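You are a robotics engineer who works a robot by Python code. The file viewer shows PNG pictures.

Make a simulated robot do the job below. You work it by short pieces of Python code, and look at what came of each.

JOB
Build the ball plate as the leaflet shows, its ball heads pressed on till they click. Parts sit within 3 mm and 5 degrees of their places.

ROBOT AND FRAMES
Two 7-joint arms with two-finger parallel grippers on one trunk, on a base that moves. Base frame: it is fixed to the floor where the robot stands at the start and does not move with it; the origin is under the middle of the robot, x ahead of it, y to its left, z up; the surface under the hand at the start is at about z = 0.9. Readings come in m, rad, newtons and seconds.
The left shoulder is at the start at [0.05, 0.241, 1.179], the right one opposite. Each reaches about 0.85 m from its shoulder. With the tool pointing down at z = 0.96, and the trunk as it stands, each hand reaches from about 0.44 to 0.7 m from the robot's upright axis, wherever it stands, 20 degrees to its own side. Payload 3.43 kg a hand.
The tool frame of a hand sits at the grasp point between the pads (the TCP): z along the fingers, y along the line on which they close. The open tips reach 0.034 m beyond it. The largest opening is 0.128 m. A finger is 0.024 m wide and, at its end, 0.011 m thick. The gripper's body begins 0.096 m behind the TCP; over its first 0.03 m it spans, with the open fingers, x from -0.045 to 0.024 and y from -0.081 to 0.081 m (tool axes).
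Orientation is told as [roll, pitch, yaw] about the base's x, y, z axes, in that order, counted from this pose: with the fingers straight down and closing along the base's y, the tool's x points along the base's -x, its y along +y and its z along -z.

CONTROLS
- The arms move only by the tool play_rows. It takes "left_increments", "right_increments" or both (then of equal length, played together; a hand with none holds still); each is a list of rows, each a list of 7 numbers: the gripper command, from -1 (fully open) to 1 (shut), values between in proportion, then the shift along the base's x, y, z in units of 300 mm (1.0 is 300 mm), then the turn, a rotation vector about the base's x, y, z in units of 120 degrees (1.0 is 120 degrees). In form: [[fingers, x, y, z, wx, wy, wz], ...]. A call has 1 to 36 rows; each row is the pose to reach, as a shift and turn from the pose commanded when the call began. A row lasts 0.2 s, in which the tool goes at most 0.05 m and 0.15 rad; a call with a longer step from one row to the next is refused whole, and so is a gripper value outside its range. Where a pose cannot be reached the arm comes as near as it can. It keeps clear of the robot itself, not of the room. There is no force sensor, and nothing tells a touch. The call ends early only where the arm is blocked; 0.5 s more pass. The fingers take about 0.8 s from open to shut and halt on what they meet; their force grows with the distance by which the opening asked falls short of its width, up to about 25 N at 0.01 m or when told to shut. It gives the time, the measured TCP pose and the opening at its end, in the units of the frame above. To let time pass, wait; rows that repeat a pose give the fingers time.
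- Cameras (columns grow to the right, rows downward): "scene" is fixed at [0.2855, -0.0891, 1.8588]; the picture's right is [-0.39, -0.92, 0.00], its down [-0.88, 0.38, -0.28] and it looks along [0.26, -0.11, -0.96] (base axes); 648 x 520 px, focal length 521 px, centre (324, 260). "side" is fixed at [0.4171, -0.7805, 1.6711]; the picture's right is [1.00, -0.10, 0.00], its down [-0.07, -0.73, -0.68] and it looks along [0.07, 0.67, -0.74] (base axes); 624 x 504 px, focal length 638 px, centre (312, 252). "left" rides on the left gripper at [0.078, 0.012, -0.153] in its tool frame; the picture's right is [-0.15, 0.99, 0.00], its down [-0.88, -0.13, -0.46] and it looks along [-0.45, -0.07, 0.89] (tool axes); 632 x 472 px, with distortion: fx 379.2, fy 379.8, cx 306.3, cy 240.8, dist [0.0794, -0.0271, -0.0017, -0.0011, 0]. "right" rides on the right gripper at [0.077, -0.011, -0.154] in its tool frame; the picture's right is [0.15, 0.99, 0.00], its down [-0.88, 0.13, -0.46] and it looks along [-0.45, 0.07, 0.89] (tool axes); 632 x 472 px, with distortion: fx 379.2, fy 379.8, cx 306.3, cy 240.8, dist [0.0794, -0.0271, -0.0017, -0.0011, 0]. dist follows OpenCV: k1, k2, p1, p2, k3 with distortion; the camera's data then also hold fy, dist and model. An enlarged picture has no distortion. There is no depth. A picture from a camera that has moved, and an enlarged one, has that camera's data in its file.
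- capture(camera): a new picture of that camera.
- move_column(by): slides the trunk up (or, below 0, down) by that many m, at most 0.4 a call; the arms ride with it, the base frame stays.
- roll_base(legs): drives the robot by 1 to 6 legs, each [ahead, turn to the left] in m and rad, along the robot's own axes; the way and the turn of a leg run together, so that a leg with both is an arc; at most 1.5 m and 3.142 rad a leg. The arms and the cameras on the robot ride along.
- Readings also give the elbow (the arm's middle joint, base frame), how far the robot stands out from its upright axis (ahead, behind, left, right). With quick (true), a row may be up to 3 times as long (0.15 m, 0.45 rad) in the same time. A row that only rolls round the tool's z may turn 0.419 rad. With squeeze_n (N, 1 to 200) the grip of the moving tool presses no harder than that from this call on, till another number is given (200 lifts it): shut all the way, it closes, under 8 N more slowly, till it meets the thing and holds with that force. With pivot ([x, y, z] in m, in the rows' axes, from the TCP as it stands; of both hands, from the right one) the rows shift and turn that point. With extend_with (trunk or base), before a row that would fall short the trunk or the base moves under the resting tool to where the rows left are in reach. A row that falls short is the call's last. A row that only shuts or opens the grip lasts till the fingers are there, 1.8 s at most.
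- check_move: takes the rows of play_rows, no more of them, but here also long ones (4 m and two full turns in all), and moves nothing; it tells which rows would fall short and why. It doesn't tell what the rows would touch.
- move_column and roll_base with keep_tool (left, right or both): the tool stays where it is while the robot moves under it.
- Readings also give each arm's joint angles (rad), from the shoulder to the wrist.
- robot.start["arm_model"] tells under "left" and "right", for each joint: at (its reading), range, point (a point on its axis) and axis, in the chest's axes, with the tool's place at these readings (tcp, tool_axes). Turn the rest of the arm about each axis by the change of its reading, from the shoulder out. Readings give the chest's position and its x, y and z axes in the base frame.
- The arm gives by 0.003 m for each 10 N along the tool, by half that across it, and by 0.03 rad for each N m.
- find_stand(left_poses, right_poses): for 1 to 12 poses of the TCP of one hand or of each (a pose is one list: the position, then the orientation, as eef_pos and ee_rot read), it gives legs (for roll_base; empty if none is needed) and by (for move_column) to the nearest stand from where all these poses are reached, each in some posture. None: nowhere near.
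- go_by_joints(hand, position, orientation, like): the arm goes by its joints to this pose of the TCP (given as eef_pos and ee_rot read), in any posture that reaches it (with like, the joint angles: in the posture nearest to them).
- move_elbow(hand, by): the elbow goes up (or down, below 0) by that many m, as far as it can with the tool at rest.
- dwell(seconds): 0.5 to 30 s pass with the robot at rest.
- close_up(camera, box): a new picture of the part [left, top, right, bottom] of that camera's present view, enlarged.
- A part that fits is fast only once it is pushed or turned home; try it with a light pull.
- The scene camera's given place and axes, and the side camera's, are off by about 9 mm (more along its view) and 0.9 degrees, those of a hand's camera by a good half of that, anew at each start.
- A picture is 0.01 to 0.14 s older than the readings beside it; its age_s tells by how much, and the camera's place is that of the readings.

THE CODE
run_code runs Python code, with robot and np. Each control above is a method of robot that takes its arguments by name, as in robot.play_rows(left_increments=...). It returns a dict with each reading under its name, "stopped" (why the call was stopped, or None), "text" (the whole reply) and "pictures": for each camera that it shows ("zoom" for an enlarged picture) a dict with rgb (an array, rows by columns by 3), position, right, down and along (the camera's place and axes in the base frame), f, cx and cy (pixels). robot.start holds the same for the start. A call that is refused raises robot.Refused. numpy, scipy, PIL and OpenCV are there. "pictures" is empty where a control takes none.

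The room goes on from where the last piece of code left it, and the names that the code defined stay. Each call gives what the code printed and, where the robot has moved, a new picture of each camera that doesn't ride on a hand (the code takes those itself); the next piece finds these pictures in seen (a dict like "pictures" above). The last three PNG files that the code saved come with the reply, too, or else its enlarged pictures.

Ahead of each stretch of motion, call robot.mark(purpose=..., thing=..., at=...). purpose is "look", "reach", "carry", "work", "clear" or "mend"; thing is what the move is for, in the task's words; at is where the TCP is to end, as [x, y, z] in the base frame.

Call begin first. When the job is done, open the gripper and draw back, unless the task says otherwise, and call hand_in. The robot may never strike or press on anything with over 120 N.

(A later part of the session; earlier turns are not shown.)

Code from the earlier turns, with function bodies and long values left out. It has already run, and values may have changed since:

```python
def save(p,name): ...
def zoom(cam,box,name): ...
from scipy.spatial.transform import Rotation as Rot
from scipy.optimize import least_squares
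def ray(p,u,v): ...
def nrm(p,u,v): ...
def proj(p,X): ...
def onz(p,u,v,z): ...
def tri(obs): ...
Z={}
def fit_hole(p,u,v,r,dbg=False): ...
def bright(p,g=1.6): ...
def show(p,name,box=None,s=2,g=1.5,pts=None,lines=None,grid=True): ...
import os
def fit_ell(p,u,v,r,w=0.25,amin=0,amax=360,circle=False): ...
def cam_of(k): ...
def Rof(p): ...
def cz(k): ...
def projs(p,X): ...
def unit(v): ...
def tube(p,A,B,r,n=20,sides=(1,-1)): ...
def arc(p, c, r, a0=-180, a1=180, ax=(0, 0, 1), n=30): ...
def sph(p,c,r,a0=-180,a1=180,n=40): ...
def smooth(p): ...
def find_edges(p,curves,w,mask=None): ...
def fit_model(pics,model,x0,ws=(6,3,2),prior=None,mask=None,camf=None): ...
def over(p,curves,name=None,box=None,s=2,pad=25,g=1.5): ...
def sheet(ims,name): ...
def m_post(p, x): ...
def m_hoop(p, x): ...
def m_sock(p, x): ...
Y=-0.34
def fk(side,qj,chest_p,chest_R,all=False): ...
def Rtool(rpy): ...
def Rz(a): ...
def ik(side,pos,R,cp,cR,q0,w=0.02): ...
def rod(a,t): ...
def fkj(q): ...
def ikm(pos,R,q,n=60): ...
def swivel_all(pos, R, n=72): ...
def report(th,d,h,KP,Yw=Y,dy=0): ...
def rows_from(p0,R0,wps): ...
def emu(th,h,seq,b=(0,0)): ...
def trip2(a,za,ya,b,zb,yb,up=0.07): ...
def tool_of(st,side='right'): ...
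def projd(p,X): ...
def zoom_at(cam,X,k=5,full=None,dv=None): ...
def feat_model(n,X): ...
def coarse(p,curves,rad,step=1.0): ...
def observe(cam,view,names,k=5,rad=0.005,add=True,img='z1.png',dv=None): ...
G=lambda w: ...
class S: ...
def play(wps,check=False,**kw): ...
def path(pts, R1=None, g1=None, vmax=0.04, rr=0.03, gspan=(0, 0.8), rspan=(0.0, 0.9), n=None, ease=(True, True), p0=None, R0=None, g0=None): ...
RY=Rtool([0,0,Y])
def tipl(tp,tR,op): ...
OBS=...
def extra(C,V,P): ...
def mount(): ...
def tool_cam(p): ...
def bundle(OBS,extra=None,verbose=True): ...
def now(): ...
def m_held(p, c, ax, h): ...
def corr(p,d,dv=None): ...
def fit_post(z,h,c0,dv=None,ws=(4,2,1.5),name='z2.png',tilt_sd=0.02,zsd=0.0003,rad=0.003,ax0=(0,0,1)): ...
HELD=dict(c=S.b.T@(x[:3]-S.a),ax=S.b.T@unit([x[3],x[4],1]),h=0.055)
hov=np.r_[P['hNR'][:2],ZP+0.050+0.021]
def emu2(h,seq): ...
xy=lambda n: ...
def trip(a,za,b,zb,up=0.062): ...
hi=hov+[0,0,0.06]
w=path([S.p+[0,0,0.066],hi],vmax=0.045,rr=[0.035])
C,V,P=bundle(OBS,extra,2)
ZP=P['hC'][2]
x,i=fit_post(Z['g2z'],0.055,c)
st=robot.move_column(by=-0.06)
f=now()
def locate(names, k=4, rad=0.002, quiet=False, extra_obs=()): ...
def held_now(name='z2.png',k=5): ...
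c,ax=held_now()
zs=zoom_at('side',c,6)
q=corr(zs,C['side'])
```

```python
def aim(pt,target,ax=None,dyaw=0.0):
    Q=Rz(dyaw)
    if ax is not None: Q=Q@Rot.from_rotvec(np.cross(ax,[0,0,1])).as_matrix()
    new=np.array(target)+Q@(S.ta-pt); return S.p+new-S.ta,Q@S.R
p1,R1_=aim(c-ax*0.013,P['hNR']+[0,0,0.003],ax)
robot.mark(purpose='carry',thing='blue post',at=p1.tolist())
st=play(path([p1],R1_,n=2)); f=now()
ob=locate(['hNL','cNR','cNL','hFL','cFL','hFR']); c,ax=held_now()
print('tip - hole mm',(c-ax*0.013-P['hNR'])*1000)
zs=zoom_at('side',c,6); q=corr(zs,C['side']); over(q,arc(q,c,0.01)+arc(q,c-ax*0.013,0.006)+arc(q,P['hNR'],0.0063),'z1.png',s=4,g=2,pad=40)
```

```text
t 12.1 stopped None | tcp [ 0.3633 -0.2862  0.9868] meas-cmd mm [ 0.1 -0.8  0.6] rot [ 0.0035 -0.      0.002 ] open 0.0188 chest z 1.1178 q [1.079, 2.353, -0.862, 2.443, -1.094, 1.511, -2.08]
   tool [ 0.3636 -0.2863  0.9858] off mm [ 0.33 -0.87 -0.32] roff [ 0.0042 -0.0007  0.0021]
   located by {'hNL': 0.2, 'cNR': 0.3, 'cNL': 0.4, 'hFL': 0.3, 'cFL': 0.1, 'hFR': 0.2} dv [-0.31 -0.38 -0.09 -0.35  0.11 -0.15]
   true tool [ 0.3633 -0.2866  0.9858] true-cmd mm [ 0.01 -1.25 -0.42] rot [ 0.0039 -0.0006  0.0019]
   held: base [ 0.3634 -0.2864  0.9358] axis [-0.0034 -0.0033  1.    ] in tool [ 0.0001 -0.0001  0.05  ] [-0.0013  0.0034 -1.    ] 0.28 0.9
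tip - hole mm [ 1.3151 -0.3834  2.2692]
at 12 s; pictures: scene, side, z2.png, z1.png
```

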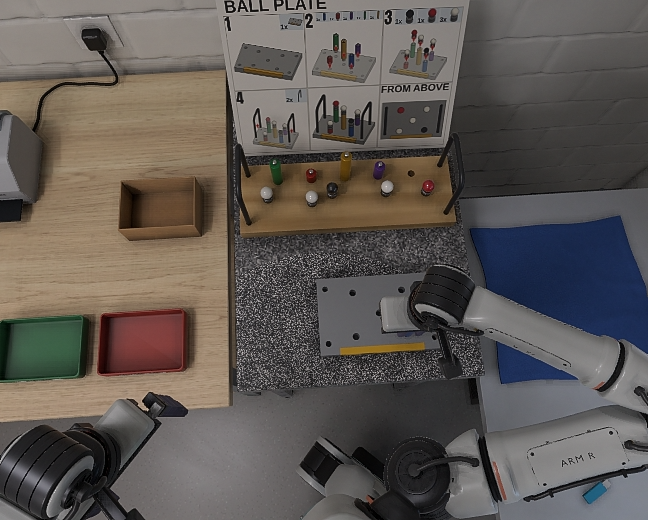

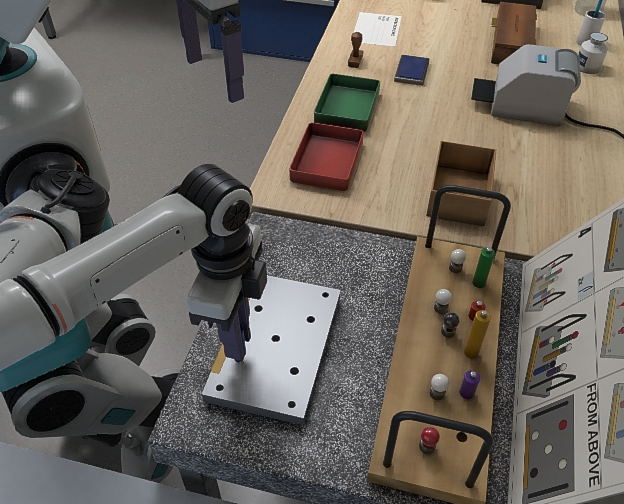

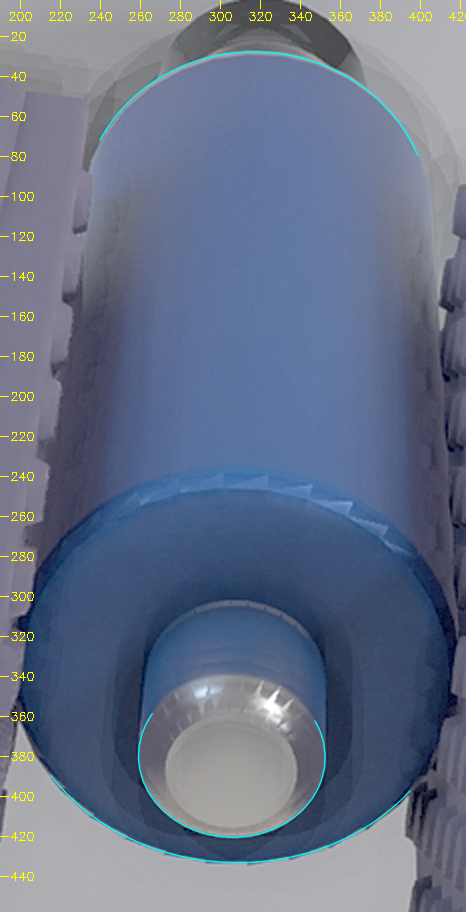

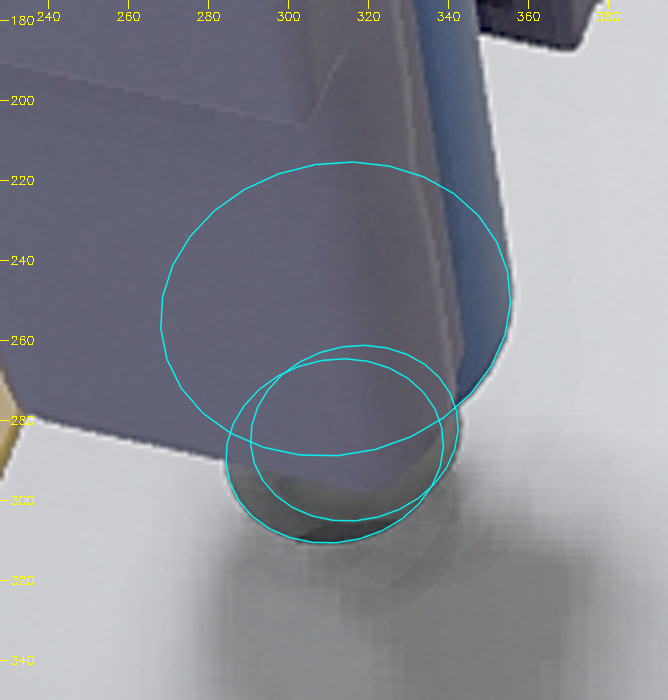

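```python
p1,_=aim(c-ax*0.013,P['hNR']+[0,0,0.002]); p2=p1-[0,0,0.006]
robot.mark(purpose='carry',thing='blue post',at=p2.tolist())
st=play([(1,p1,S.R),(1,(p1+p2)/2,S.R),(1,p2,S.R)]); f=now()
ob=locate(['hNL','cNR','cNL','hFL','cFL','hFR']); c,ax=held_now()
print('tip - hole mm',(c-ax*0.013-P['hNR'])*1000)
zs=zoom_at('side',c,6); q=corr(zs,C['side']); over(q,arc(q,c,0.01)+arc(q,P['hNR'],0.0063),'z1.png',s=4,g=2,pad=40)
```

```text
t 12.9 stopped None | tcp [ 0.3625 -0.286   0.9799] meas-cmd mm [ 0.6 -1.  -0. ] rot [ 0.0006 -0.0053  0.002 ] open 0.0188 chest z 1.1179 q [1.084, 2.358, -0.885, 2.464, -1.114, 1.492, -2.073]
   tool [ 0.3612 -0.2852  0.9789] off mm [-0.74 -0.23 -1.04] roff [ 0.0011 -0.0055  0.001 ]
   located by {'hNL': 0.1, 'cNR': 0.3, 'cNL': 0.3, 'hFL': 0.2, 'cFL': 0.0, 'hFR': 0.2} dv [-0.07 -0.47  0.48  1.16  0.53  0.34]
   true tool [ 0.3611 -0.2857  0.9793] true-cmd mm [-0.81 -0.7  -0.56] rot [ 0.0022 -0.005   0.0013]
   held: base [ 0.3616 -0.2857  0.9293] axis [-0.0091 -0.0008  1.    ] in tool [ 0.     -0.0002  0.05  ] [ 0.0002  0.0037 -1.    ] 0.26 0.95
tip - hole mm [-0.4399  0.3671 -4.1545]
at 13 s; pictures: scene, side, z2.png, z1.png
```

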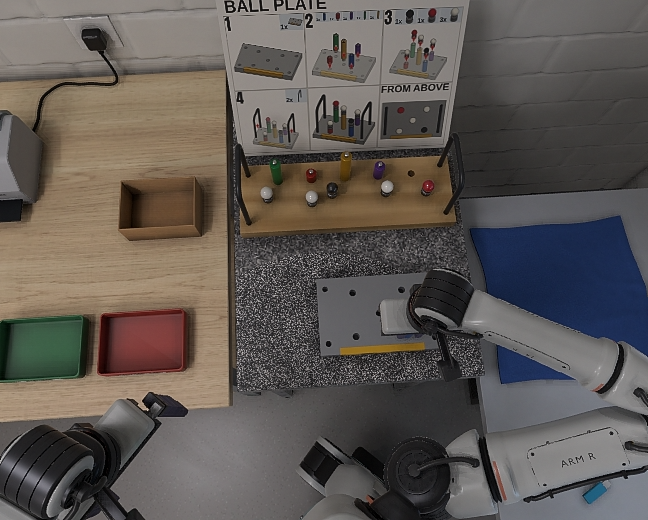

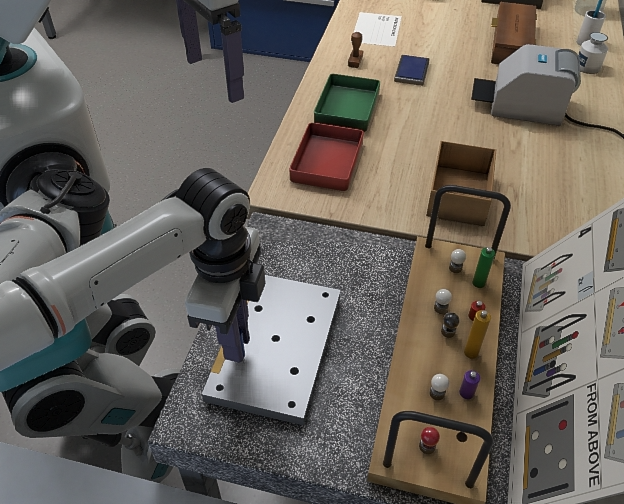

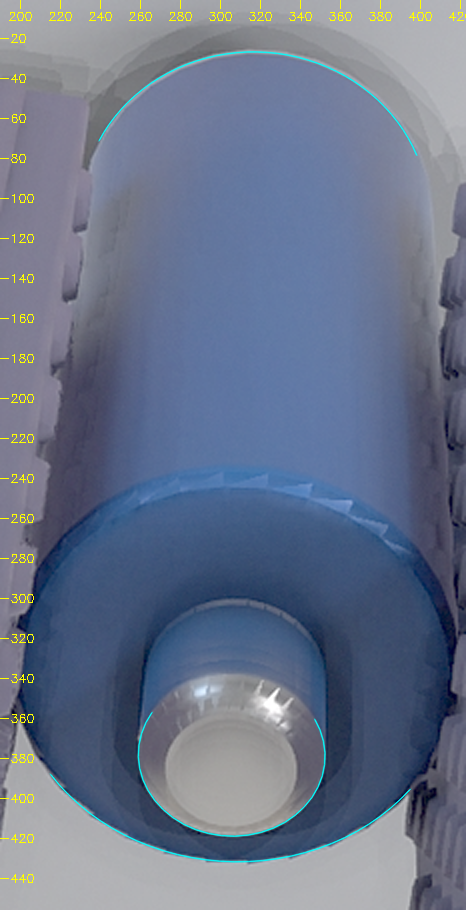

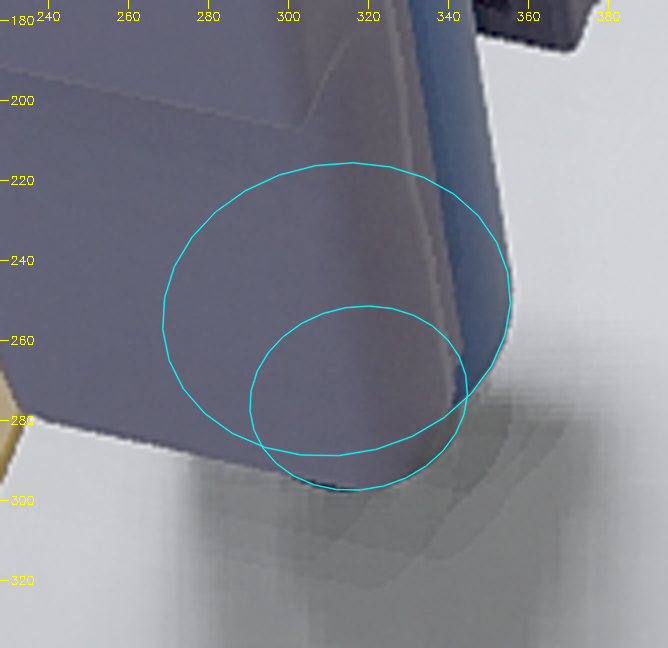

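```python
p1,R1_=aim(c,P['hNR']+[0,0,-0.0045],unit(ax+[0,0,1]))
w=path([p1],R1_,n=4); print(play(w,check=True))
robot.mark(purpose='work',thing='blue post',at=(p1+[0,0,0.004]).tolist())
st=play(w); f=now()
ob=locate(['hNL','cNR','cNL','hFL','cFL','hFR']); c,ax=held_now()
print('base - hole mm',(c-P['hNR'])*1000)
zs=zoom_at('side',c,6); q=corr(zs,C['side']); over(q,arc(q,P['hNR'],0.01),'z1.png',s=4,g=2,pad=40)
```

```text
every row is in reach
t 14.0 stopped None | tcp [ 0.3624 -0.2855  0.9699] meas-cmd mm [-0.3 -0.2  3.3] rot [-0.002  -0.0003  0.    ] open 0.0188 chest z 1.1182 q [1.072, 2.346, -0.916, 2.464, -1.14, 1.473, -2.07]
   tool [ 0.3632 -0.2859  0.9717] off mm [ 0.49 -0.52  5.13] roff [-0.0002 -0.001   0.0012]
   located by {'hNL': 0.2, 'cNR': 0.3, 'cNL': 0.3, 'hFL': 0.3, 'cFL': 0.1, 'hFR': 0.0} dv [-1.66 -0.38 -0.58 -0.26  2.05  0.18]
   true tool [ 0.3615 -0.2862  0.9711] true-cmd mm [-1.18 -0.9   4.55] rot [-0.0004  0.001   0.0014]
   held: base [ 0.3616 -0.2862  0.9211] axis [-0.0004  0.0001  1.    ] in tool [-0.0001 -0.      0.05  ] [ 0.0012  0.001  -1.    ] 0.18 0.92
base - hole mm [-0.5287 -0.1936  0.5889]
at 14 s; pictures: scene, side, z2.png, z1.png
```

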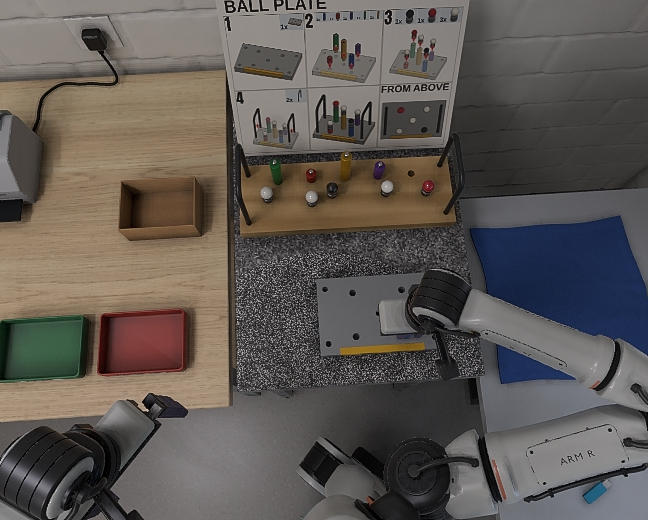

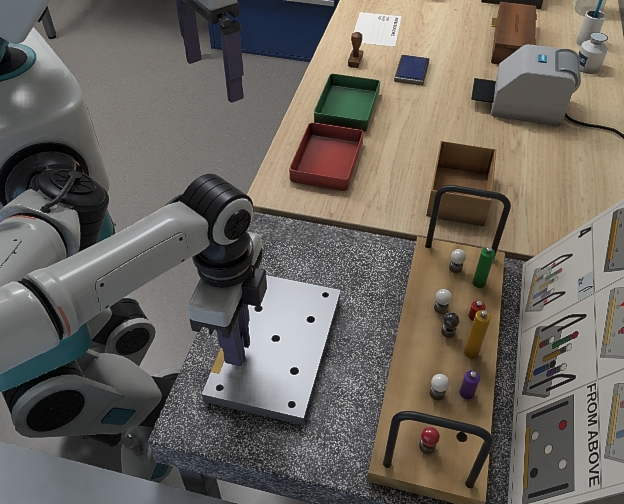

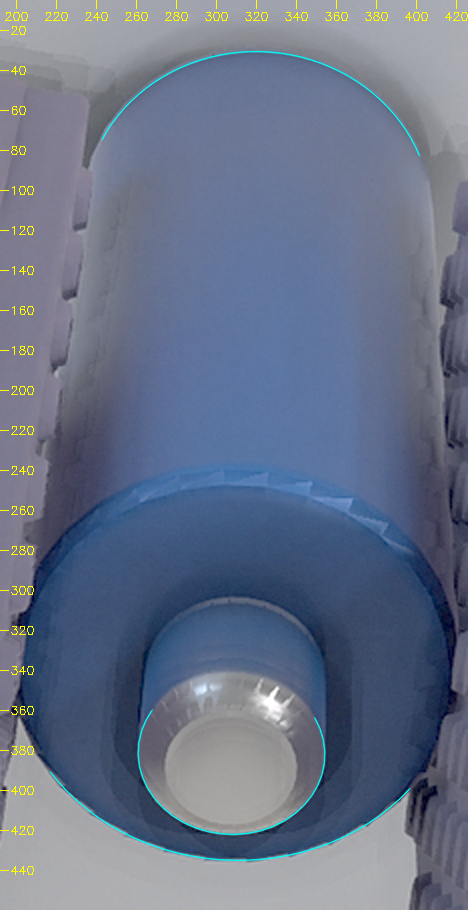

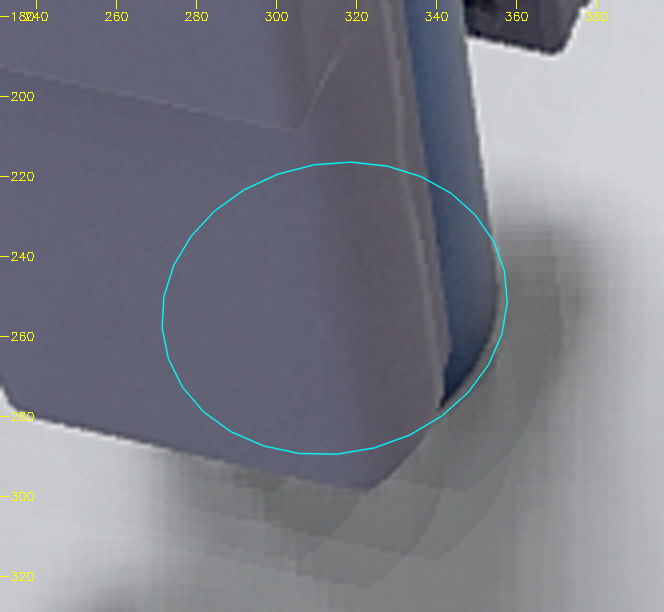

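```python
c_home=c.copy(); p_press=S.p.copy()
p1=S.p+[0,0,0.0073]
robot.mark(purpose='work',thing='blue post',at=p1.tolist())
st=play(path([p1],n=2)); f=now()
ob=locate(['hNL','cNR','cNL','hFL','cFL','hFR']); c,ax=held_now()
print('base - home mm',(c-c_home)*1000)
zs=zoom_at('side',c_home,6); q=corr(zs,C['side']); over(q,arc(q,P['hNR'],0.01),'z1.png',s=4,g=2,pad=40)
```

```text
t 14.7 stopped None | tcp [ 0.3621 -0.2849  0.9729] meas-cmd mm [-0.6  0.4 -1. ] rot [-0.0004  0.0044  0.001 ] open 0.0188 chest z 1.1183 q [1.072, 2.344, -0.906, 2.461, -1.129, 1.484, -2.07]
   tool [ 0.3621 -0.2856  0.9743] off mm [-0.61 -0.23  0.45] roff [0.0015 0.0049 0.003 ]
   located by {'hNL': 0.1, 'cNR': 0.3, 'cNL': 0.2, 'hFL': 0.3, 'cFL': 0.1, 'hFR': 0.3} dv [-0.22 -0.61 -1.66 -0.59  0.62 -0.55]
   true tool [ 0.3619 -0.2862  0.9726] true-cmd mm [-0.83 -0.84 -1.21] rot [0.0009 0.0056 0.0024]
   held: base [ 0.3616 -0.2862  0.9226] axis [0.0067 0.0007 1.    ] in tool [ 0.     -0.0002  0.0501] [-0.0006  0.0037 -1.    ] 0.21 0.94
base - home mm [-0.0248  0.004   1.5016]
at 15 s; pictures: scene, side, z2.png, z1.png
```

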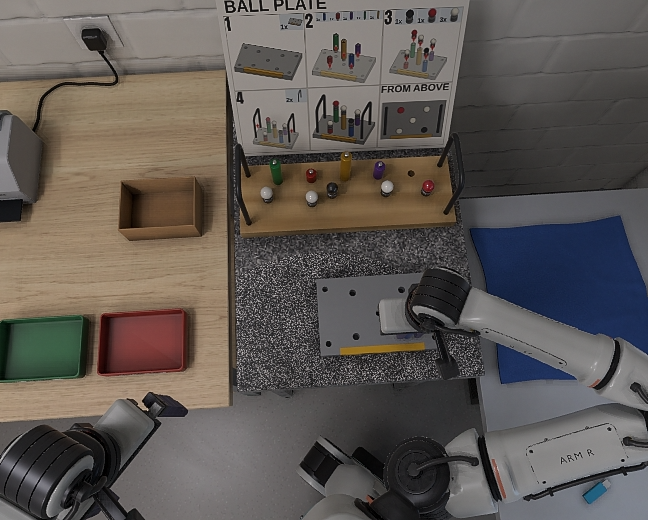

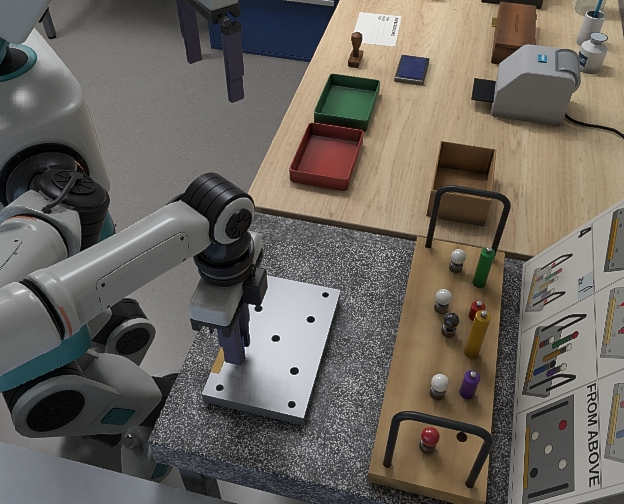

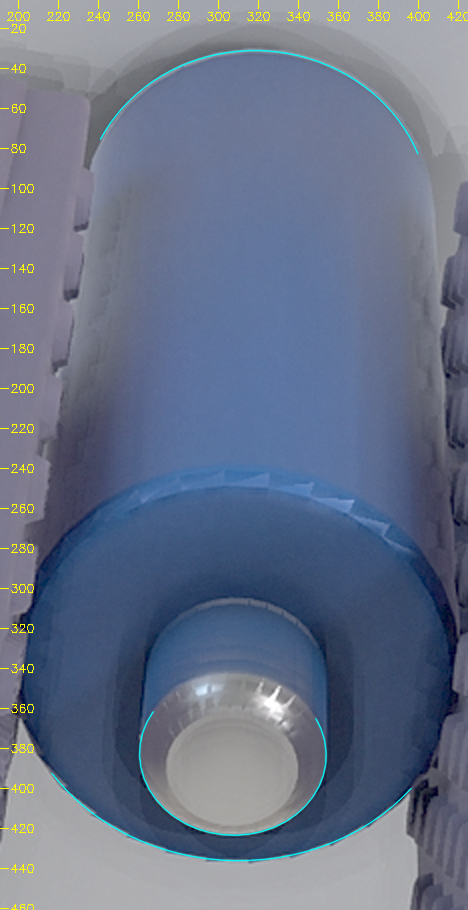

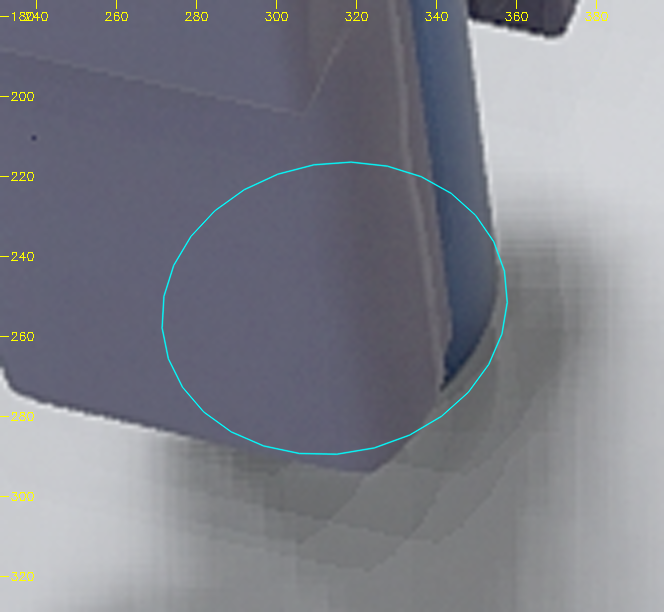

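```python
base=S.p.copy(); zc=p_press[2]+0.0051   # commanded height at which the shoulder just touches
ctr=base[:2]+[0.0002,0.0002]
up=np.r_[ctr,zc+0.0155]
w=path([up],n=2)+path([np.r_[ctr,zc+0.006]],p0=up,n=3)
print(play(w+[(1,np.r_[ctr,zc-0.012],S.R)],check=True))
robot.mark(purpose='work',thing='blue post',at=[*ctr,zc])
st=play(w); f=now()
ob=locate(['hNL','cNR','cNL','hFL','cFL','hFR']); c,ax=held_now()
print('base - home mm',(c-c_home)*1000)
if c[2]-c_home[2]<0.008:
    st=play(path([np.r_[ctr,zc-0.012]],n=5)); f=now()
    ob=locate(['hNL','cNR','cNL','hFL','cFL','hFR']); c,ax=held_now()
    print('base - home mm',(c-c_home)*1000)
```

```text
every row is in reach
t 16.0 stopped None | tcp [ 0.3635 -0.2858  0.9778] meas-cmd mm [ 0.6 -0.7  0.1] rot [-0.0004  0.0044  0.001 ] open 0.0188 chest z 1.1185 q [1.07, 2.34, -0.885, 2.452, -1.115, 1.497, -2.07]
   tool [ 0.3624 -0.2847  0.9774] off mm [-0.52  0.46 -0.28] roff [0.0001 0.0055 0.0017]
   located by {'hNL': 0.2, 'cNR': 0.2, 'cNL': 0.2, 'hFL': 0.3, 'cFL': 0.2, 'hFR': 0.1} dv [ 0.36 -1.18  0.42  0.64 -0.8   0.27]
   true tool [ 0.3628 -0.2859  0.9778] true-cmd mm [-0.15 -0.73  0.14] rot [0.0007 0.0047 0.002 ]
   held: base [ 0.3624 -0.2859  0.9278] axis [0.0055 0.0008 1.    ] in tool [ 0.0001 -0.0002  0.05  ] [-0.0002  0.0035 -1.    ] 0.26 0.95
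base - home mm [0.8613 0.322  6.7449]
t 17.2 stopped None | tcp [ 0.362  -0.2851  0.9704] meas-cmd mm [-0.9  0.  10.7] rot [-0.0053 -0.0034 -0.001 ] open 0.0188 chest z 1.1189 q [1.068, 2.34, -0.92, 2.463, -1.148, 1.47, -2.066]
   tool [ 0.3632 -0.2849  0.9714] off mm [ 0.34  0.28 11.74] roff [-0.0023 -0.0034  0.0004]
   located by {'hNL': 0.2, 'cNR': 0.3, 'cNL': 0.4, 'hFL': 0.3, 'cFL': 0.2, 'hFR': 0.3} dv [-0.95 -0.81 -0.81  0.27  1.64  0.12]
   true tool [ 0.3623 -0.2857  0.9706] true-cmd mm [-0.61 -0.53 10.93] rot [-0.0021 -0.0017  0.0005]
   held: base [ 0.3625 -0.2857  0.9208] axis [-0.0006  0.0003  1.    ] in tool [-0.      0.      0.0497] [-0.0017  0.0006 -1.    ] 0.19 0.9
base - home mm [ 0.8782  0.527  -0.2389]
at 17 s; pictures: scene, side, z2.png
```

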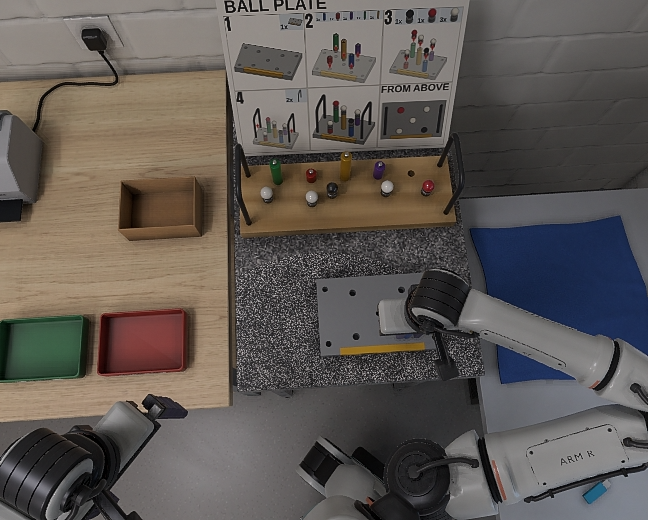

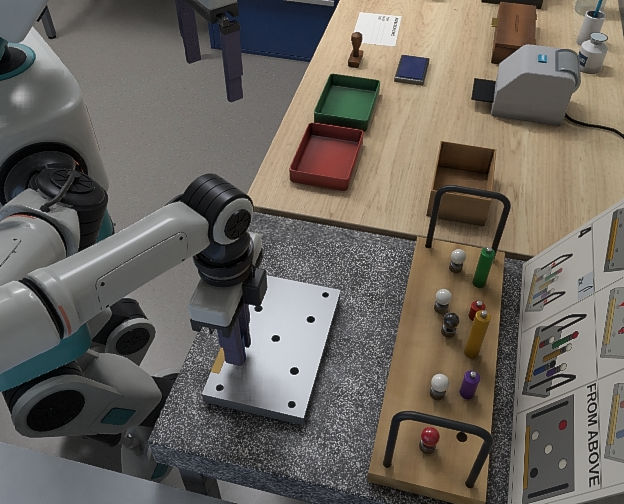

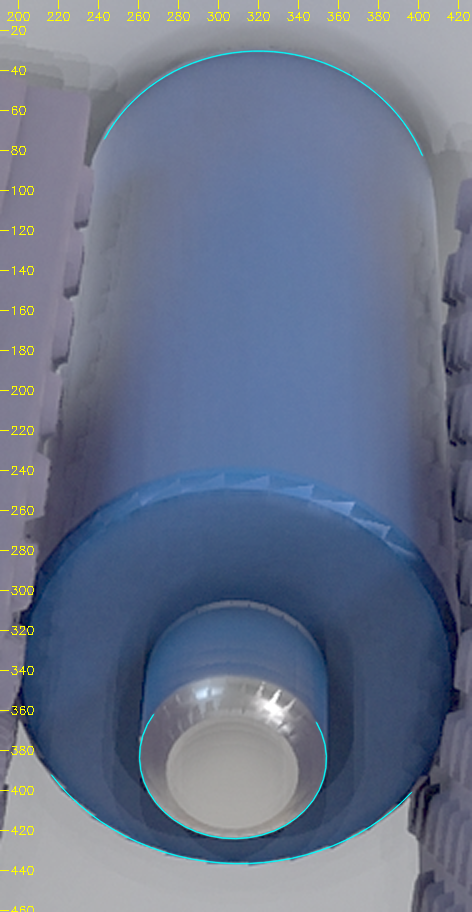

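```python
c_home2=c.copy()
robot.mark(purpose='work',thing='blue post',at=[*ctr,zc+0.0015])
st=play(path([np.r_[ctr,zc+0.0013]],n=3)); f=now()
ob=locate(['hNL','cNR','cNL','hFL','cFL','hFR']); c,ax=held_now()
print('base - home mm',(c-c_home)*1000,(c-c_home2)*1000)
```

```text
t 18.1 stopped None | tcp [ 0.3631 -0.2857  0.9737] meas-cmd mm [ 0.2 -0.6  0.7] rot [-0.0029  0.0032  0.002 ] open 0.0189 chest z 1.1179 q [1.068, 2.339, -0.899, 2.464, -1.131, 1.485, -2.061]
   tool [ 0.3628 -0.285   0.9729] off mm [-0.09  0.14 -0.06] roff [-0.0036  0.0034  0.0012]
   located by {'hNL': 0.2, 'cNR': 0.2, 'cNL': 0.2, 'hFL': 0.1, 'cFL': 0.1, 'hFR': 0.3} dv [-0.67 -0.44  0.01  0.4  -0.18  0.93]
   true tool [ 0.3621 -0.2854  0.9729] true-cmd mm [-0.77 -0.29 -0.05] rot [-0.0032  0.0032  0.0022]
   held: base [ 0.3617 -0.2856  0.9238] axis [0.0079 0.0036 1.    ] in tool [ 0.0002 -0.0002  0.0491] [-0.0043  0.0037 -1.    ] 0.27 0.91
base - home mm [0.1421 0.6099 2.6843] [-0.7361  0.0829  2.9232]
at 18 s; pictures: scene, side, z2.png
```

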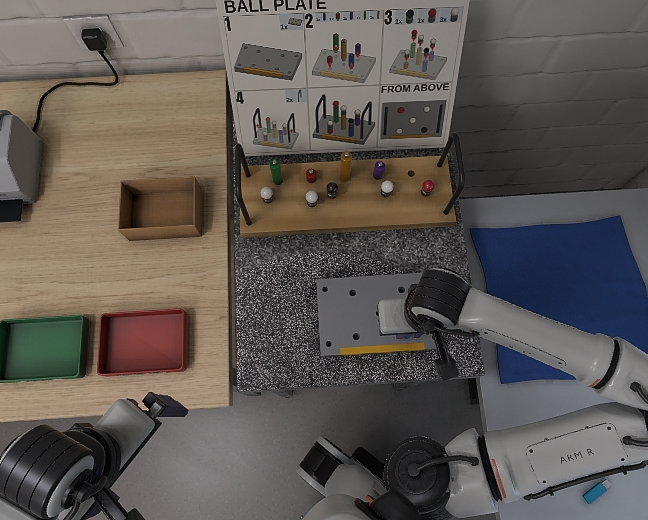

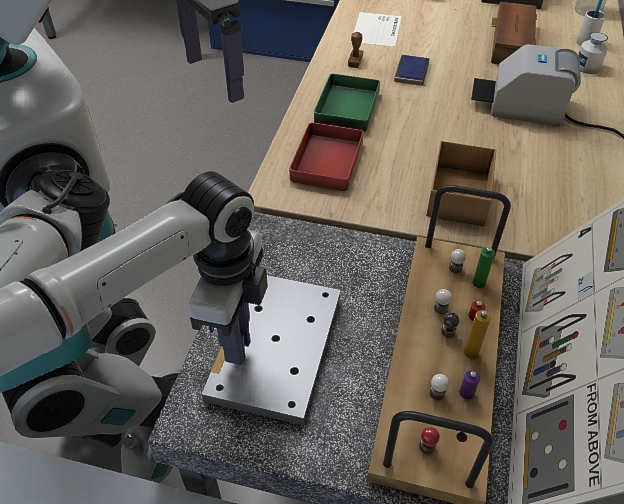

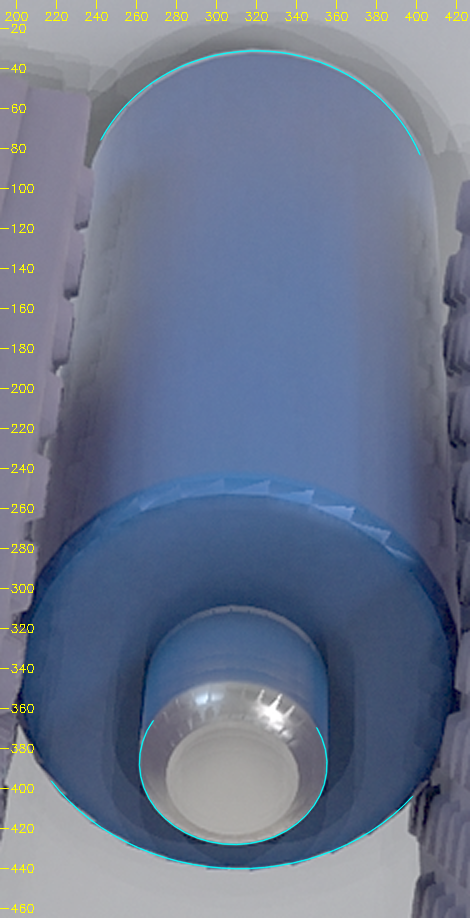

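```python
ZR=P['Sblue'][2]-0.0635   # rack top
robot.mark(purpose='carry',thing='blue post',at=[*ctr,zc-0.001])
st=play(path([np.r_[ctr,zc-0.0025]],n=2))
def release(thing,rise,gw=0.034,fwd=0.012):
    top=S.p+[fwd*np.cos(Y),fwd*np.sin(Y),rise]
    robot.mark(purpose='clear',thing=thing,at=top.tolist())
    w=[(G(gw),S.p.copy(),S.R)]+path([S.p+[0,0,rise*0.5],top],g0=G(gw),vmax=0.035)
    return play(w)
st=release('blue post',0.058)
zs=zoom_at('side',P['hNR']+[0,0,0.03],6); q=corr(zs,C['side'])
x,i=fit_model([q],m_post,[*P['hNR'][:2],ZP+0.0005,ZP+0.0545,0.01],ws=(4,2),prior=lambda x:[(x[1]-P['hNR'][1])/0.0005]); print(x,i['med'],(x[:3]-P['hNR'])*1000)
over(q,m_post(q,x),'z1.png',s=3)
OFF=np.array([-0.0004,-0.0006,-0.0003])
def pick(thing,xy_,z,zsafe,R=None,gw=0.034,via=(),**kw):
    tgt=np.r_[xy_,z]; cm=tgt-OFF; R=RY if R is None else R
    w=path([*via,np.r_[cm[:2],zsafe],cm],R,G(gw),vmax=0.045,rr=[0.04]*len(via)+[0.03],rspan=(0,0.7),gspan=(0,0.4))
    w=w+[(1.0,cm,R)]
    t=play(w,check=True)
    if 'every' not in t: print(t); return
    robot.mark(purpose='reach',thing=thing,at=tgt.tolist())
    return play(w,**kw)
st=pick('red post',P['Sred'][:2],ZR+0.040,1.035); f=now(); save(f,'r.png')
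```

```text
t 18.8 stopped None | tcp [ 0.3616 -0.2848  0.9711] meas-cmd mm [-1.3  0.3  1.9] rot [-0.0014  0.0016  0.001 ] open 0.0189 chest z 1.1183 q [1.068, 2.34, -0.915, 2.464, -1.14, 1.475, -2.065]
t 20.3 stopped None | tcp [ 0.3719 -0.2878  1.0272] meas-cmd mm [-2.3  1.3  0. ] rot [-0.0014  0.0016  0.002 ] open 0.0338 chest z 1.1182 q [1.045, 2.318, -0.7, 2.342, -0.997, 1.639, -2.082]
[ 0.362  -0.286   0.9219  0.9744  0.01  ] 0.06976803480773883 [-0.0927 -0.      1.3763]
t 24.2 stopped None | tcp [ 0.707  -0.2448  0.9641] meas-cmd mm [-1.5  0.3 -1.1] rot [-0.0006  0.0013  0.001 ] open 0.0186 chest z 1.1201 q [-0.822, 2.225, 0.407, 1.007, -0.922, 1.405, -2.506]
   tool [ 0.707  -0.2463  0.964 ] off mm [-1.41 -1.27 -1.18] roff [-0.0023  0.004   0.0027]
at 24 s; pictures: scene, side, z1.png, r.png
```

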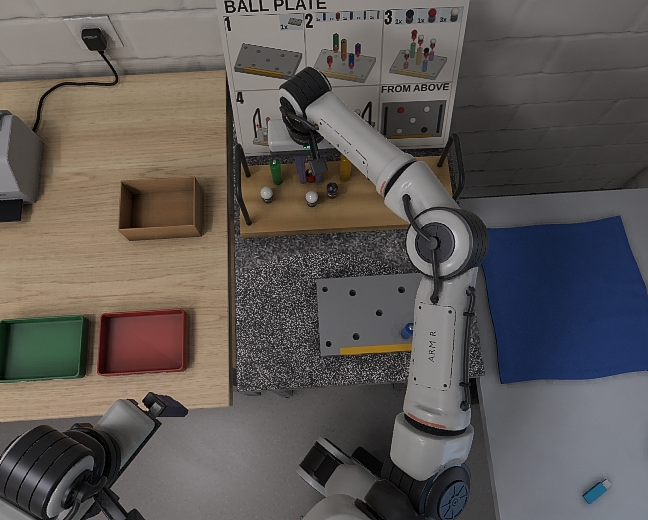

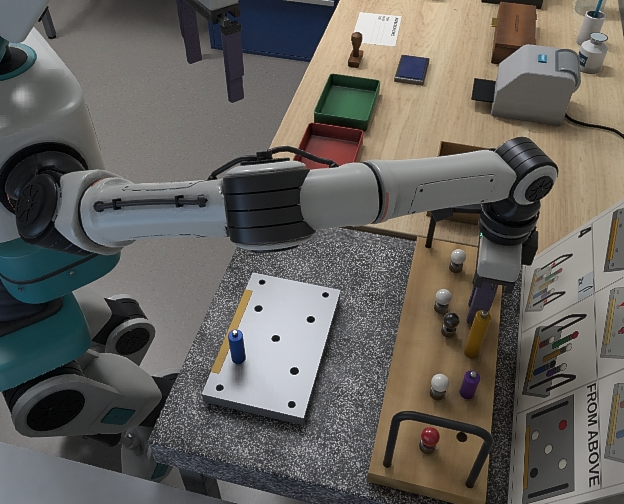

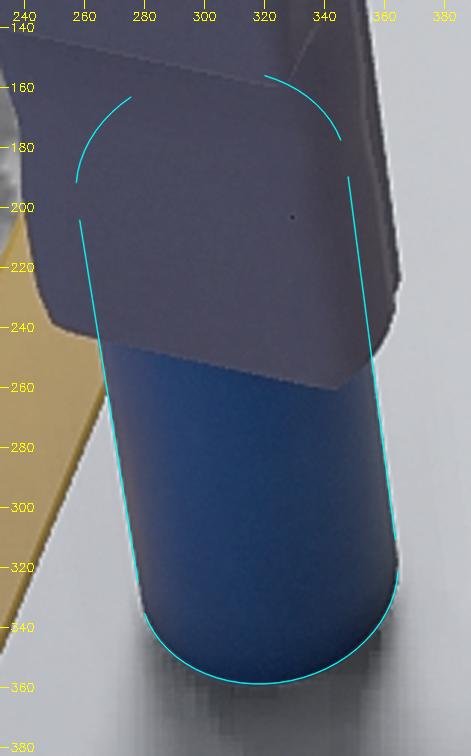

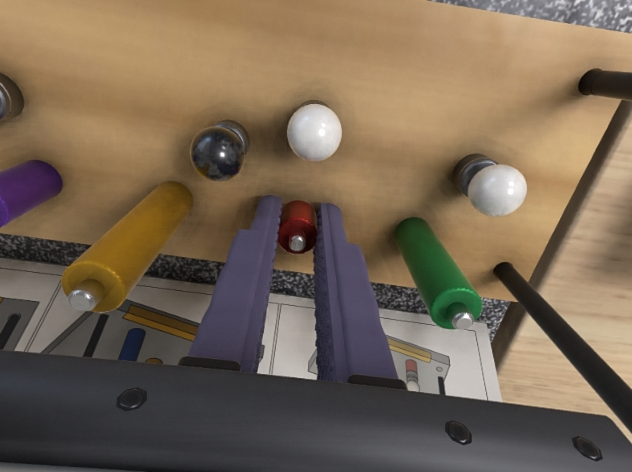

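```python
def grip_measure(n,h,feats):
    global HELD
    ob=locate(feats)
    c0=np.r_[P['S'+n][:2],ZR+0.0005]
    z=zoom_at('right',c0+[0,0,h*0.6],5 if h<0.06 else 3.5,S.full,S.dv)
    x,i=fit_post(z,h,c0,S.dv,rad=0.002,zsd=0.0001)
    HELD=dict(c=S.tb.T@(x[:3]-S.ta),ax=S.tb.T@unit([x[3],x[4],1]),h=h); print('   moved mm',(x[:3]-c0)*1000,HELD,i['med'],i['inl'])
grip_measure('red',0.025,['Bw2','Bbk','Bw1'])
def carry_post(thing,hole,lift,via=(),gap=0.004,tipd=0.0145,off=None,drop=0.03):
    # TCP so that the pin's end hangs gap over the hole
    off=np.array([-0.0006,-0.0006,0]) if off is None else off
    tip=HELD['c']-HELD['ax']*tipd
    R=S.R
    tgt=P[hole]+[0,0,gap]-R@tip; cm=tgt-off
    w=path([S.p+[0,0,lift],*via,cm+[0,0,drop],cm],R,vmax=0.045,rr=[0.03]+[0.04]*len(via)+[0.02])
    t=play(w+[(1,cm-[0,0,0.022],R)],check=True)
    if 'every' not in t: print(t); return
    robot.mark(purpose='carry',thing=thing,at=tgt.tolist())
    return play(w)
```

```text
located by {'Bw2': 0.6, 'Bbk': 0.5, 'Bw1': 0.2} dv [ 1.2   1.86  0.45  1.34 -0.12 -1.99]
   true tool [ 0.7083 -0.2445  0.9645] true-cmd mm [-0.21  0.59 -0.73] rot [-0.0009  0.0039  0.0007]
   moved mm [ 0.8992  0.8151 -1.6327] {'c': array([-0.0009, -0.    ,  0.0407]), 'ax': array([-0.0039,  0.0078, -1.    ]), 'h': 0.025} 0.19274262872536513 0.9325842696629213
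at 24 s; pictures: z2.png
```

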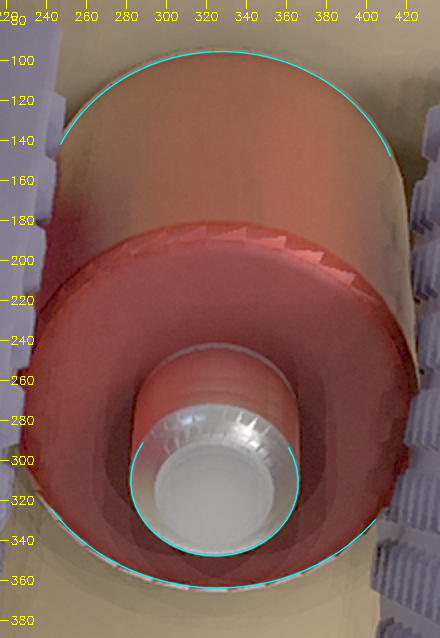

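```python
def fit_model(pics,model,x0,ws=(6,3,2),prior=None,mask=None,camf=None):
    x=np.array(x0,float); cf=camf or (lambda p,x:p)
    for w in ws:
        ed=[find_edges(cf(p,x),model(cf(p,x),x),w,mask) for p in pics]; fs=max(0.4,w/6)
        def raw(x):
            r=[]
            for p,(E,N,ok) in zip(pics,ed):
                q=cf(p,x); Q=np.concatenate([projs(q,c) for c in model(q,x)]); r.append(((Q-E)*N).sum(1)[ok])
            return np.concatenate(r)
        def f(x):
            r=raw(x); r=np.sign(r)*fs*np.sqrt(np.log1p((r/fs)**2))
            return np.r_[r,prior(x)] if prior is not None else r
        s=least_squares(f,x,x_scale=1e-3); x=s.x
    r=raw(x)
    try: sd=np.sqrt(np.diag(np.linalg.inv(s.jac.T@s.jac)))*0.5
    except Exception: sd=None
    return x,dict(med=float(np.median(np.abs(r))) if len(r) else 9,inl=float(np.mean(np.abs(r)<1)) if len(r) else 0,n=len(r),sd=sd)
def locate(names,k=4,rad=0.003,extra_obs=()):
    import io,contextlib
    with contextlib.redirect_stdout(io.StringIO()): ob=observe('right','tmp',names,k=k,rad=rad,add=False,img=None)
    ob=list(ob)+list(extra_obs)
    def fn(dv):
        r=[]
        for p,c,v,n,u,w,s in ob: r+=list((proj(corr(p,C['right'],dv),P[n])-[u,w])/s)
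        return np.r_[r,dv[:3]/0.0008,dv[3:]/0.0015]
    s=least_squares(fn,np.zeros(6),loss='soft_l1',f_scale=2,x_scale=1e-3)
    s=least_squares(fn,s.x,loss='cauchy',f_scale=2.5,x_scale=1e-3); dv=s.x
    S.dv=dv; S.ta=S.a+dv[:3]; S.tb=Rot.from_rotvec(dv[3:]).as_matrix()@S.b
    print('   located by',{o[3]:round(float(np.abs(r).max()),1) for o,r in zip(ob,s.fun[:-6].reshape(-1,2))},'dv',np.round(dv*1000,2))
    print('   true tool',S.ta,'true-cmd mm',np.round((S.ta-S.p)*1000,2),'rot',np.round(Rot.from_matrix(S.tb@S.R.T).as_rotvec(),4))
    return ob
grip_measure('red',0.025,['Bw2','Bbk','Bw1'])
st=carry_post('red post','hNL',0.068); f=now(); save(f,'r.png')
ob=locate(['cNR','cNL','hFL','cFL','hFR','hC','cFR']); c,ax=held_now()
print('tip - hole mm',(c-ax*0.0145-P['hNL'])*1000)
```

```text
located by {'Bw2': 0.2, 'Bw1': 0.3} dv [ 1.22  1.88  0.58  0.32 -0.09 -1.27]
   true tool [ 0.7083 -0.2445  0.9646] true-cmd mm [-0.19  0.61 -0.6 ] rot [-0.0019  0.0039  0.0014]
   moved mm [ 0.4111  1.0725 -0.0631] {'c': array([-0.0004,  0.0001,  0.0393]), 'ax': array([ 0.0034,  0.0029, -1.    ]), 'h': 0.025} 0.38409843373279706 0.8762886597938144
t 27.4 stopped None | tcp [ 0.3924 -0.2016  0.9766] meas-cmd mm [ 0.1 -1.6 -1.7] rot [-0.0003  0.0022  0.001 ] open 0.0186 chest z 1.1201 q [0.681, 2.025, -0.443, 2.436, -1.127, 1.487, -1.682]
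   tool [ 0.3908 -0.2001  0.9767] off mm [-1.53 -0.09 -1.6 ] roff [-0.0003  0.003   0.0017]
   located by {'cNR': 0.5, 'cNL': 0.1, 'hFL': 0.3, 'hFR': 0.3, 'hC': 0.6, 'cFR': 0.4} dv [ 0.83 -0.4   0.43  0.27  0.82  0.12]
   true tool [ 0.3916 -0.2005  0.9771] true-cmd mm [-0.7  -0.49 -1.17] rot [-0.      0.0038  0.0019]
   held: base [ 0.3919 -0.2007  0.9376] axis [0.0019 0.0074 1.    ] in tool [-0.0005 -0.      0.0395] [ 0.0043  0.0063 -1.    ] 0.21 0.9
tip - hole mm [-0.2445 -0.066   2.6225]
at 27 s; pictures: scene, side, r.png, z2.png
```

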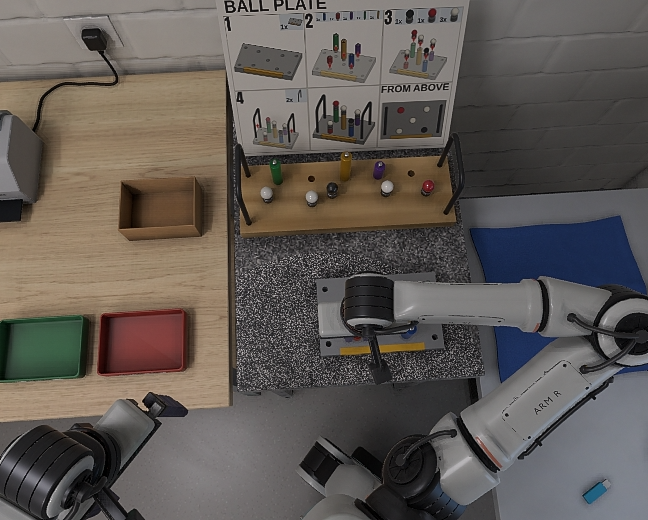

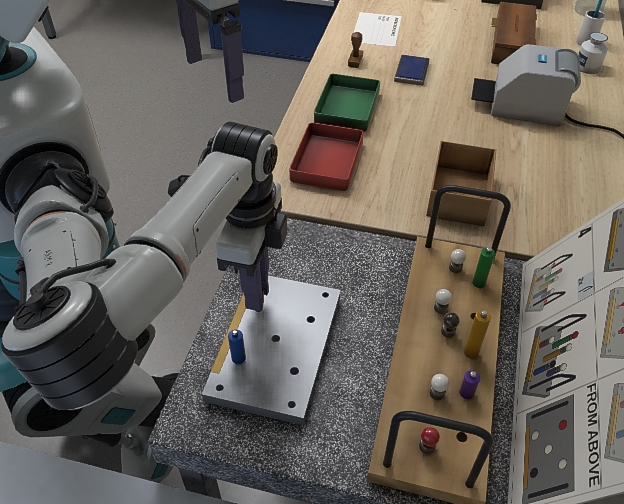

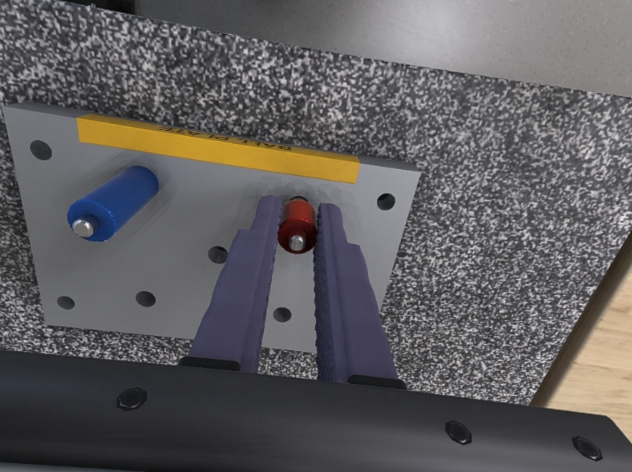

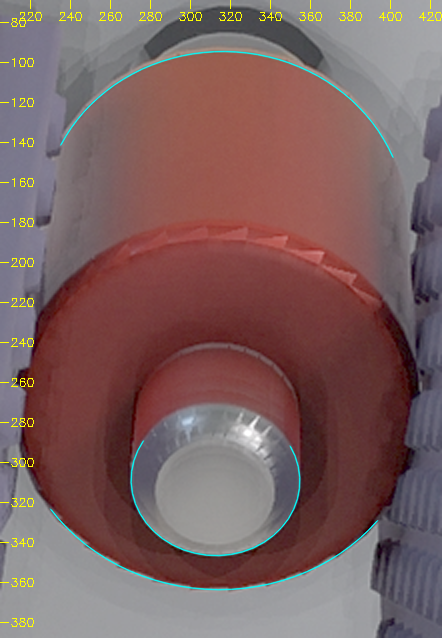

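```python
def seat_post(thing,hole,c,ax,feats,press=0.003):
    tip=c-ax*0.0145; e=tip-P[hole]
    p1,_=aim(tip,P[hole]+[0,0,min(e[2],0.0025)-0.001])
    p2,_=aim(c,P[hole]+[0,0,0.0005-press]); p2[:2]=p1[:2]
    w=([(1,p1,S.R)] if np.linalg.norm(e[:2])>0.0004 else [])
    w+=path([p2],p0=w[-1][1] if w else S.p,n=4)
    robot.mark(purpose='carry',thing=thing,at=(p2+[0,0,press]).tolist())
    play(w); now(); locate(feats); c,ax=held_now(); print('base - hole mm',(c-P[hole])*1000); return c,ax
c,ax=seat_post('red post','hNL',c,ax,['cNR','cNL','hFL','hFR','hC','cFR'])
```

```text
t 28.4 stopped None | tcp [ 0.3916 -0.2004  0.9608] meas-cmd mm [-1.  -0.5  2.2] rot [-0.0003 -0.0009  0.001 ] open 0.0185 chest z 1.1202 q [0.672, 2.021, -0.503, 2.461, -1.183, 1.435, -1.67]
   tool [ 0.3912 -0.2004  0.9605] off mm [-1.41 -0.44  1.84] roff [ 0.0004 -0.0013  0.0021]
   located by {'cNR': 0.5, 'cNL': 0.1, 'hFL': 0.2, 'hFR': 0.1, 'hC': 0.6, 'cFR': 0.5} dv [ 0.36  0.11 -0.48  0.46  1.67 -0.79]
   true tool [ 0.3915 -0.2003  0.96  ] true-cmd mm [-1.05 -0.33  1.36] rot [0.0008 0.0004 0.0013]
   held: base [ 0.3919 -0.2004  0.9205] axis [-0.0014  0.0046  1.    ] in tool [-0.0005 -0.      0.0395] [ 0.0035  0.0046 -1.    ] 0.25 0.9
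base - hole mm [-0.1639  0.3278 -0.0471]
at 28 s; pictures: scene, side, z2.png
```

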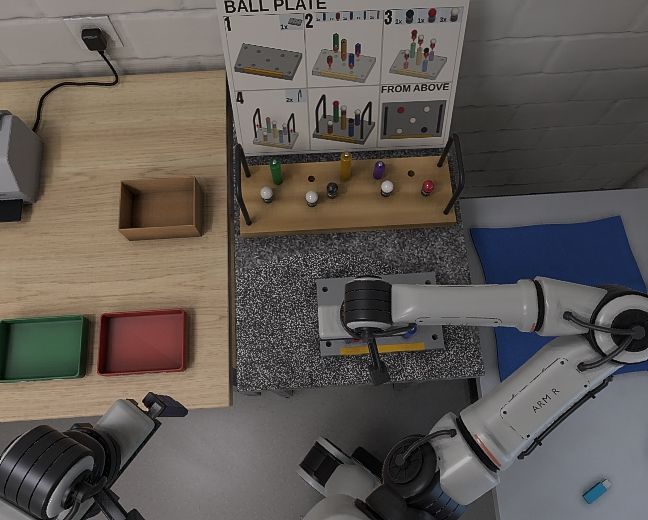

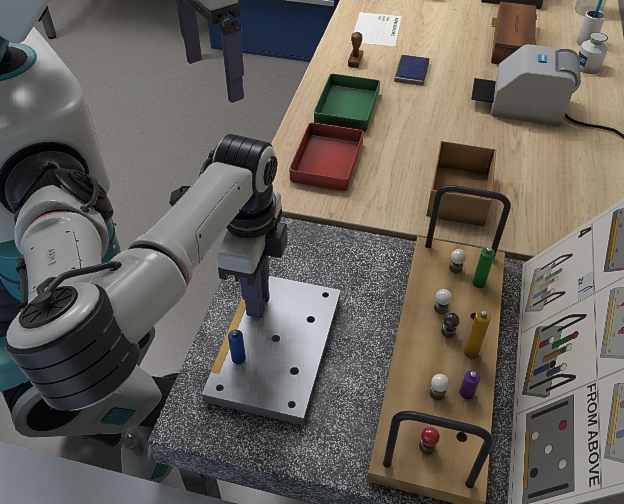

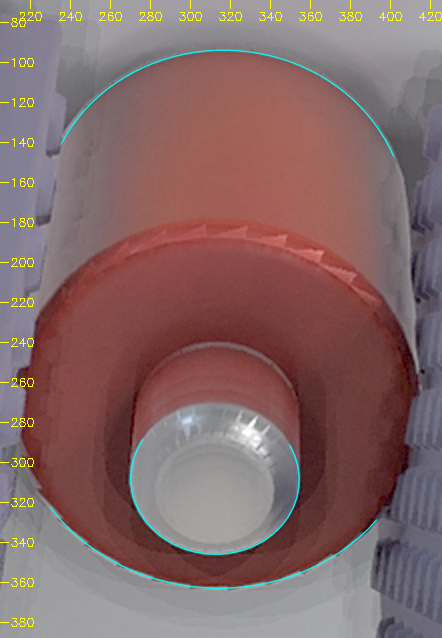

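```python
st=release('red post',0.042)
st=pick('yellow post',P['Syellow'][:2],ZR+0.070,1.062); f=now()
grip_measure('yellow',0.085,['Bw2','Bw3','Bw1','Brd'])
```

```text
t 29.9 stopped None | tcp [ 0.4034 -0.2038  1.    ] meas-cmd mm [-0.5  0.1 -0.6] rot [ 0.0016 -0.0016  0.001 ] open 0.0338 chest z 1.1195 q [0.667, 2.019, -0.365, 2.37, -1.08, 1.552, -1.714]
t 33.4 stopped None | tcp [ 0.6842 -0.3051  0.9947] meas-cmd mm [-2.1  1.4 -0.5] rot [-0.0025  0.0019  0.003 ] open 0.0193 chest z 1.1181 q [-0.614, 2.105, 0.335, 1.054, -1.03, 1.506, -2.566]
   tool [ 0.6862 -0.3058  0.994 ] off mm [-0.08  0.7  -1.22] roff [-0.0041 -0.0003  0.0003]
   located by {'Bw2': 0.3, 'Bw3': 0.1, 'Bw1': 0.3} dv [ 0.03 -0.1   0.88  0.94 -0.26  0.32]
   true tool [ 0.6862 -0.3059  0.9948] true-cmd mm [-0.05  0.6  -0.34] rot [-0.0032 -0.0006  0.0007]
   moved mm [0.5149 0.9285 0.0175] {'c': array([-0.0001, -0.    ,  0.0694]), 'ax': array([ 0.0001,  0.0007, -1.    ]), 'h': 0.085} 0.19101340394768854 0.9795918367346939
at 33 s; pictures: scene, side, z2.png
```

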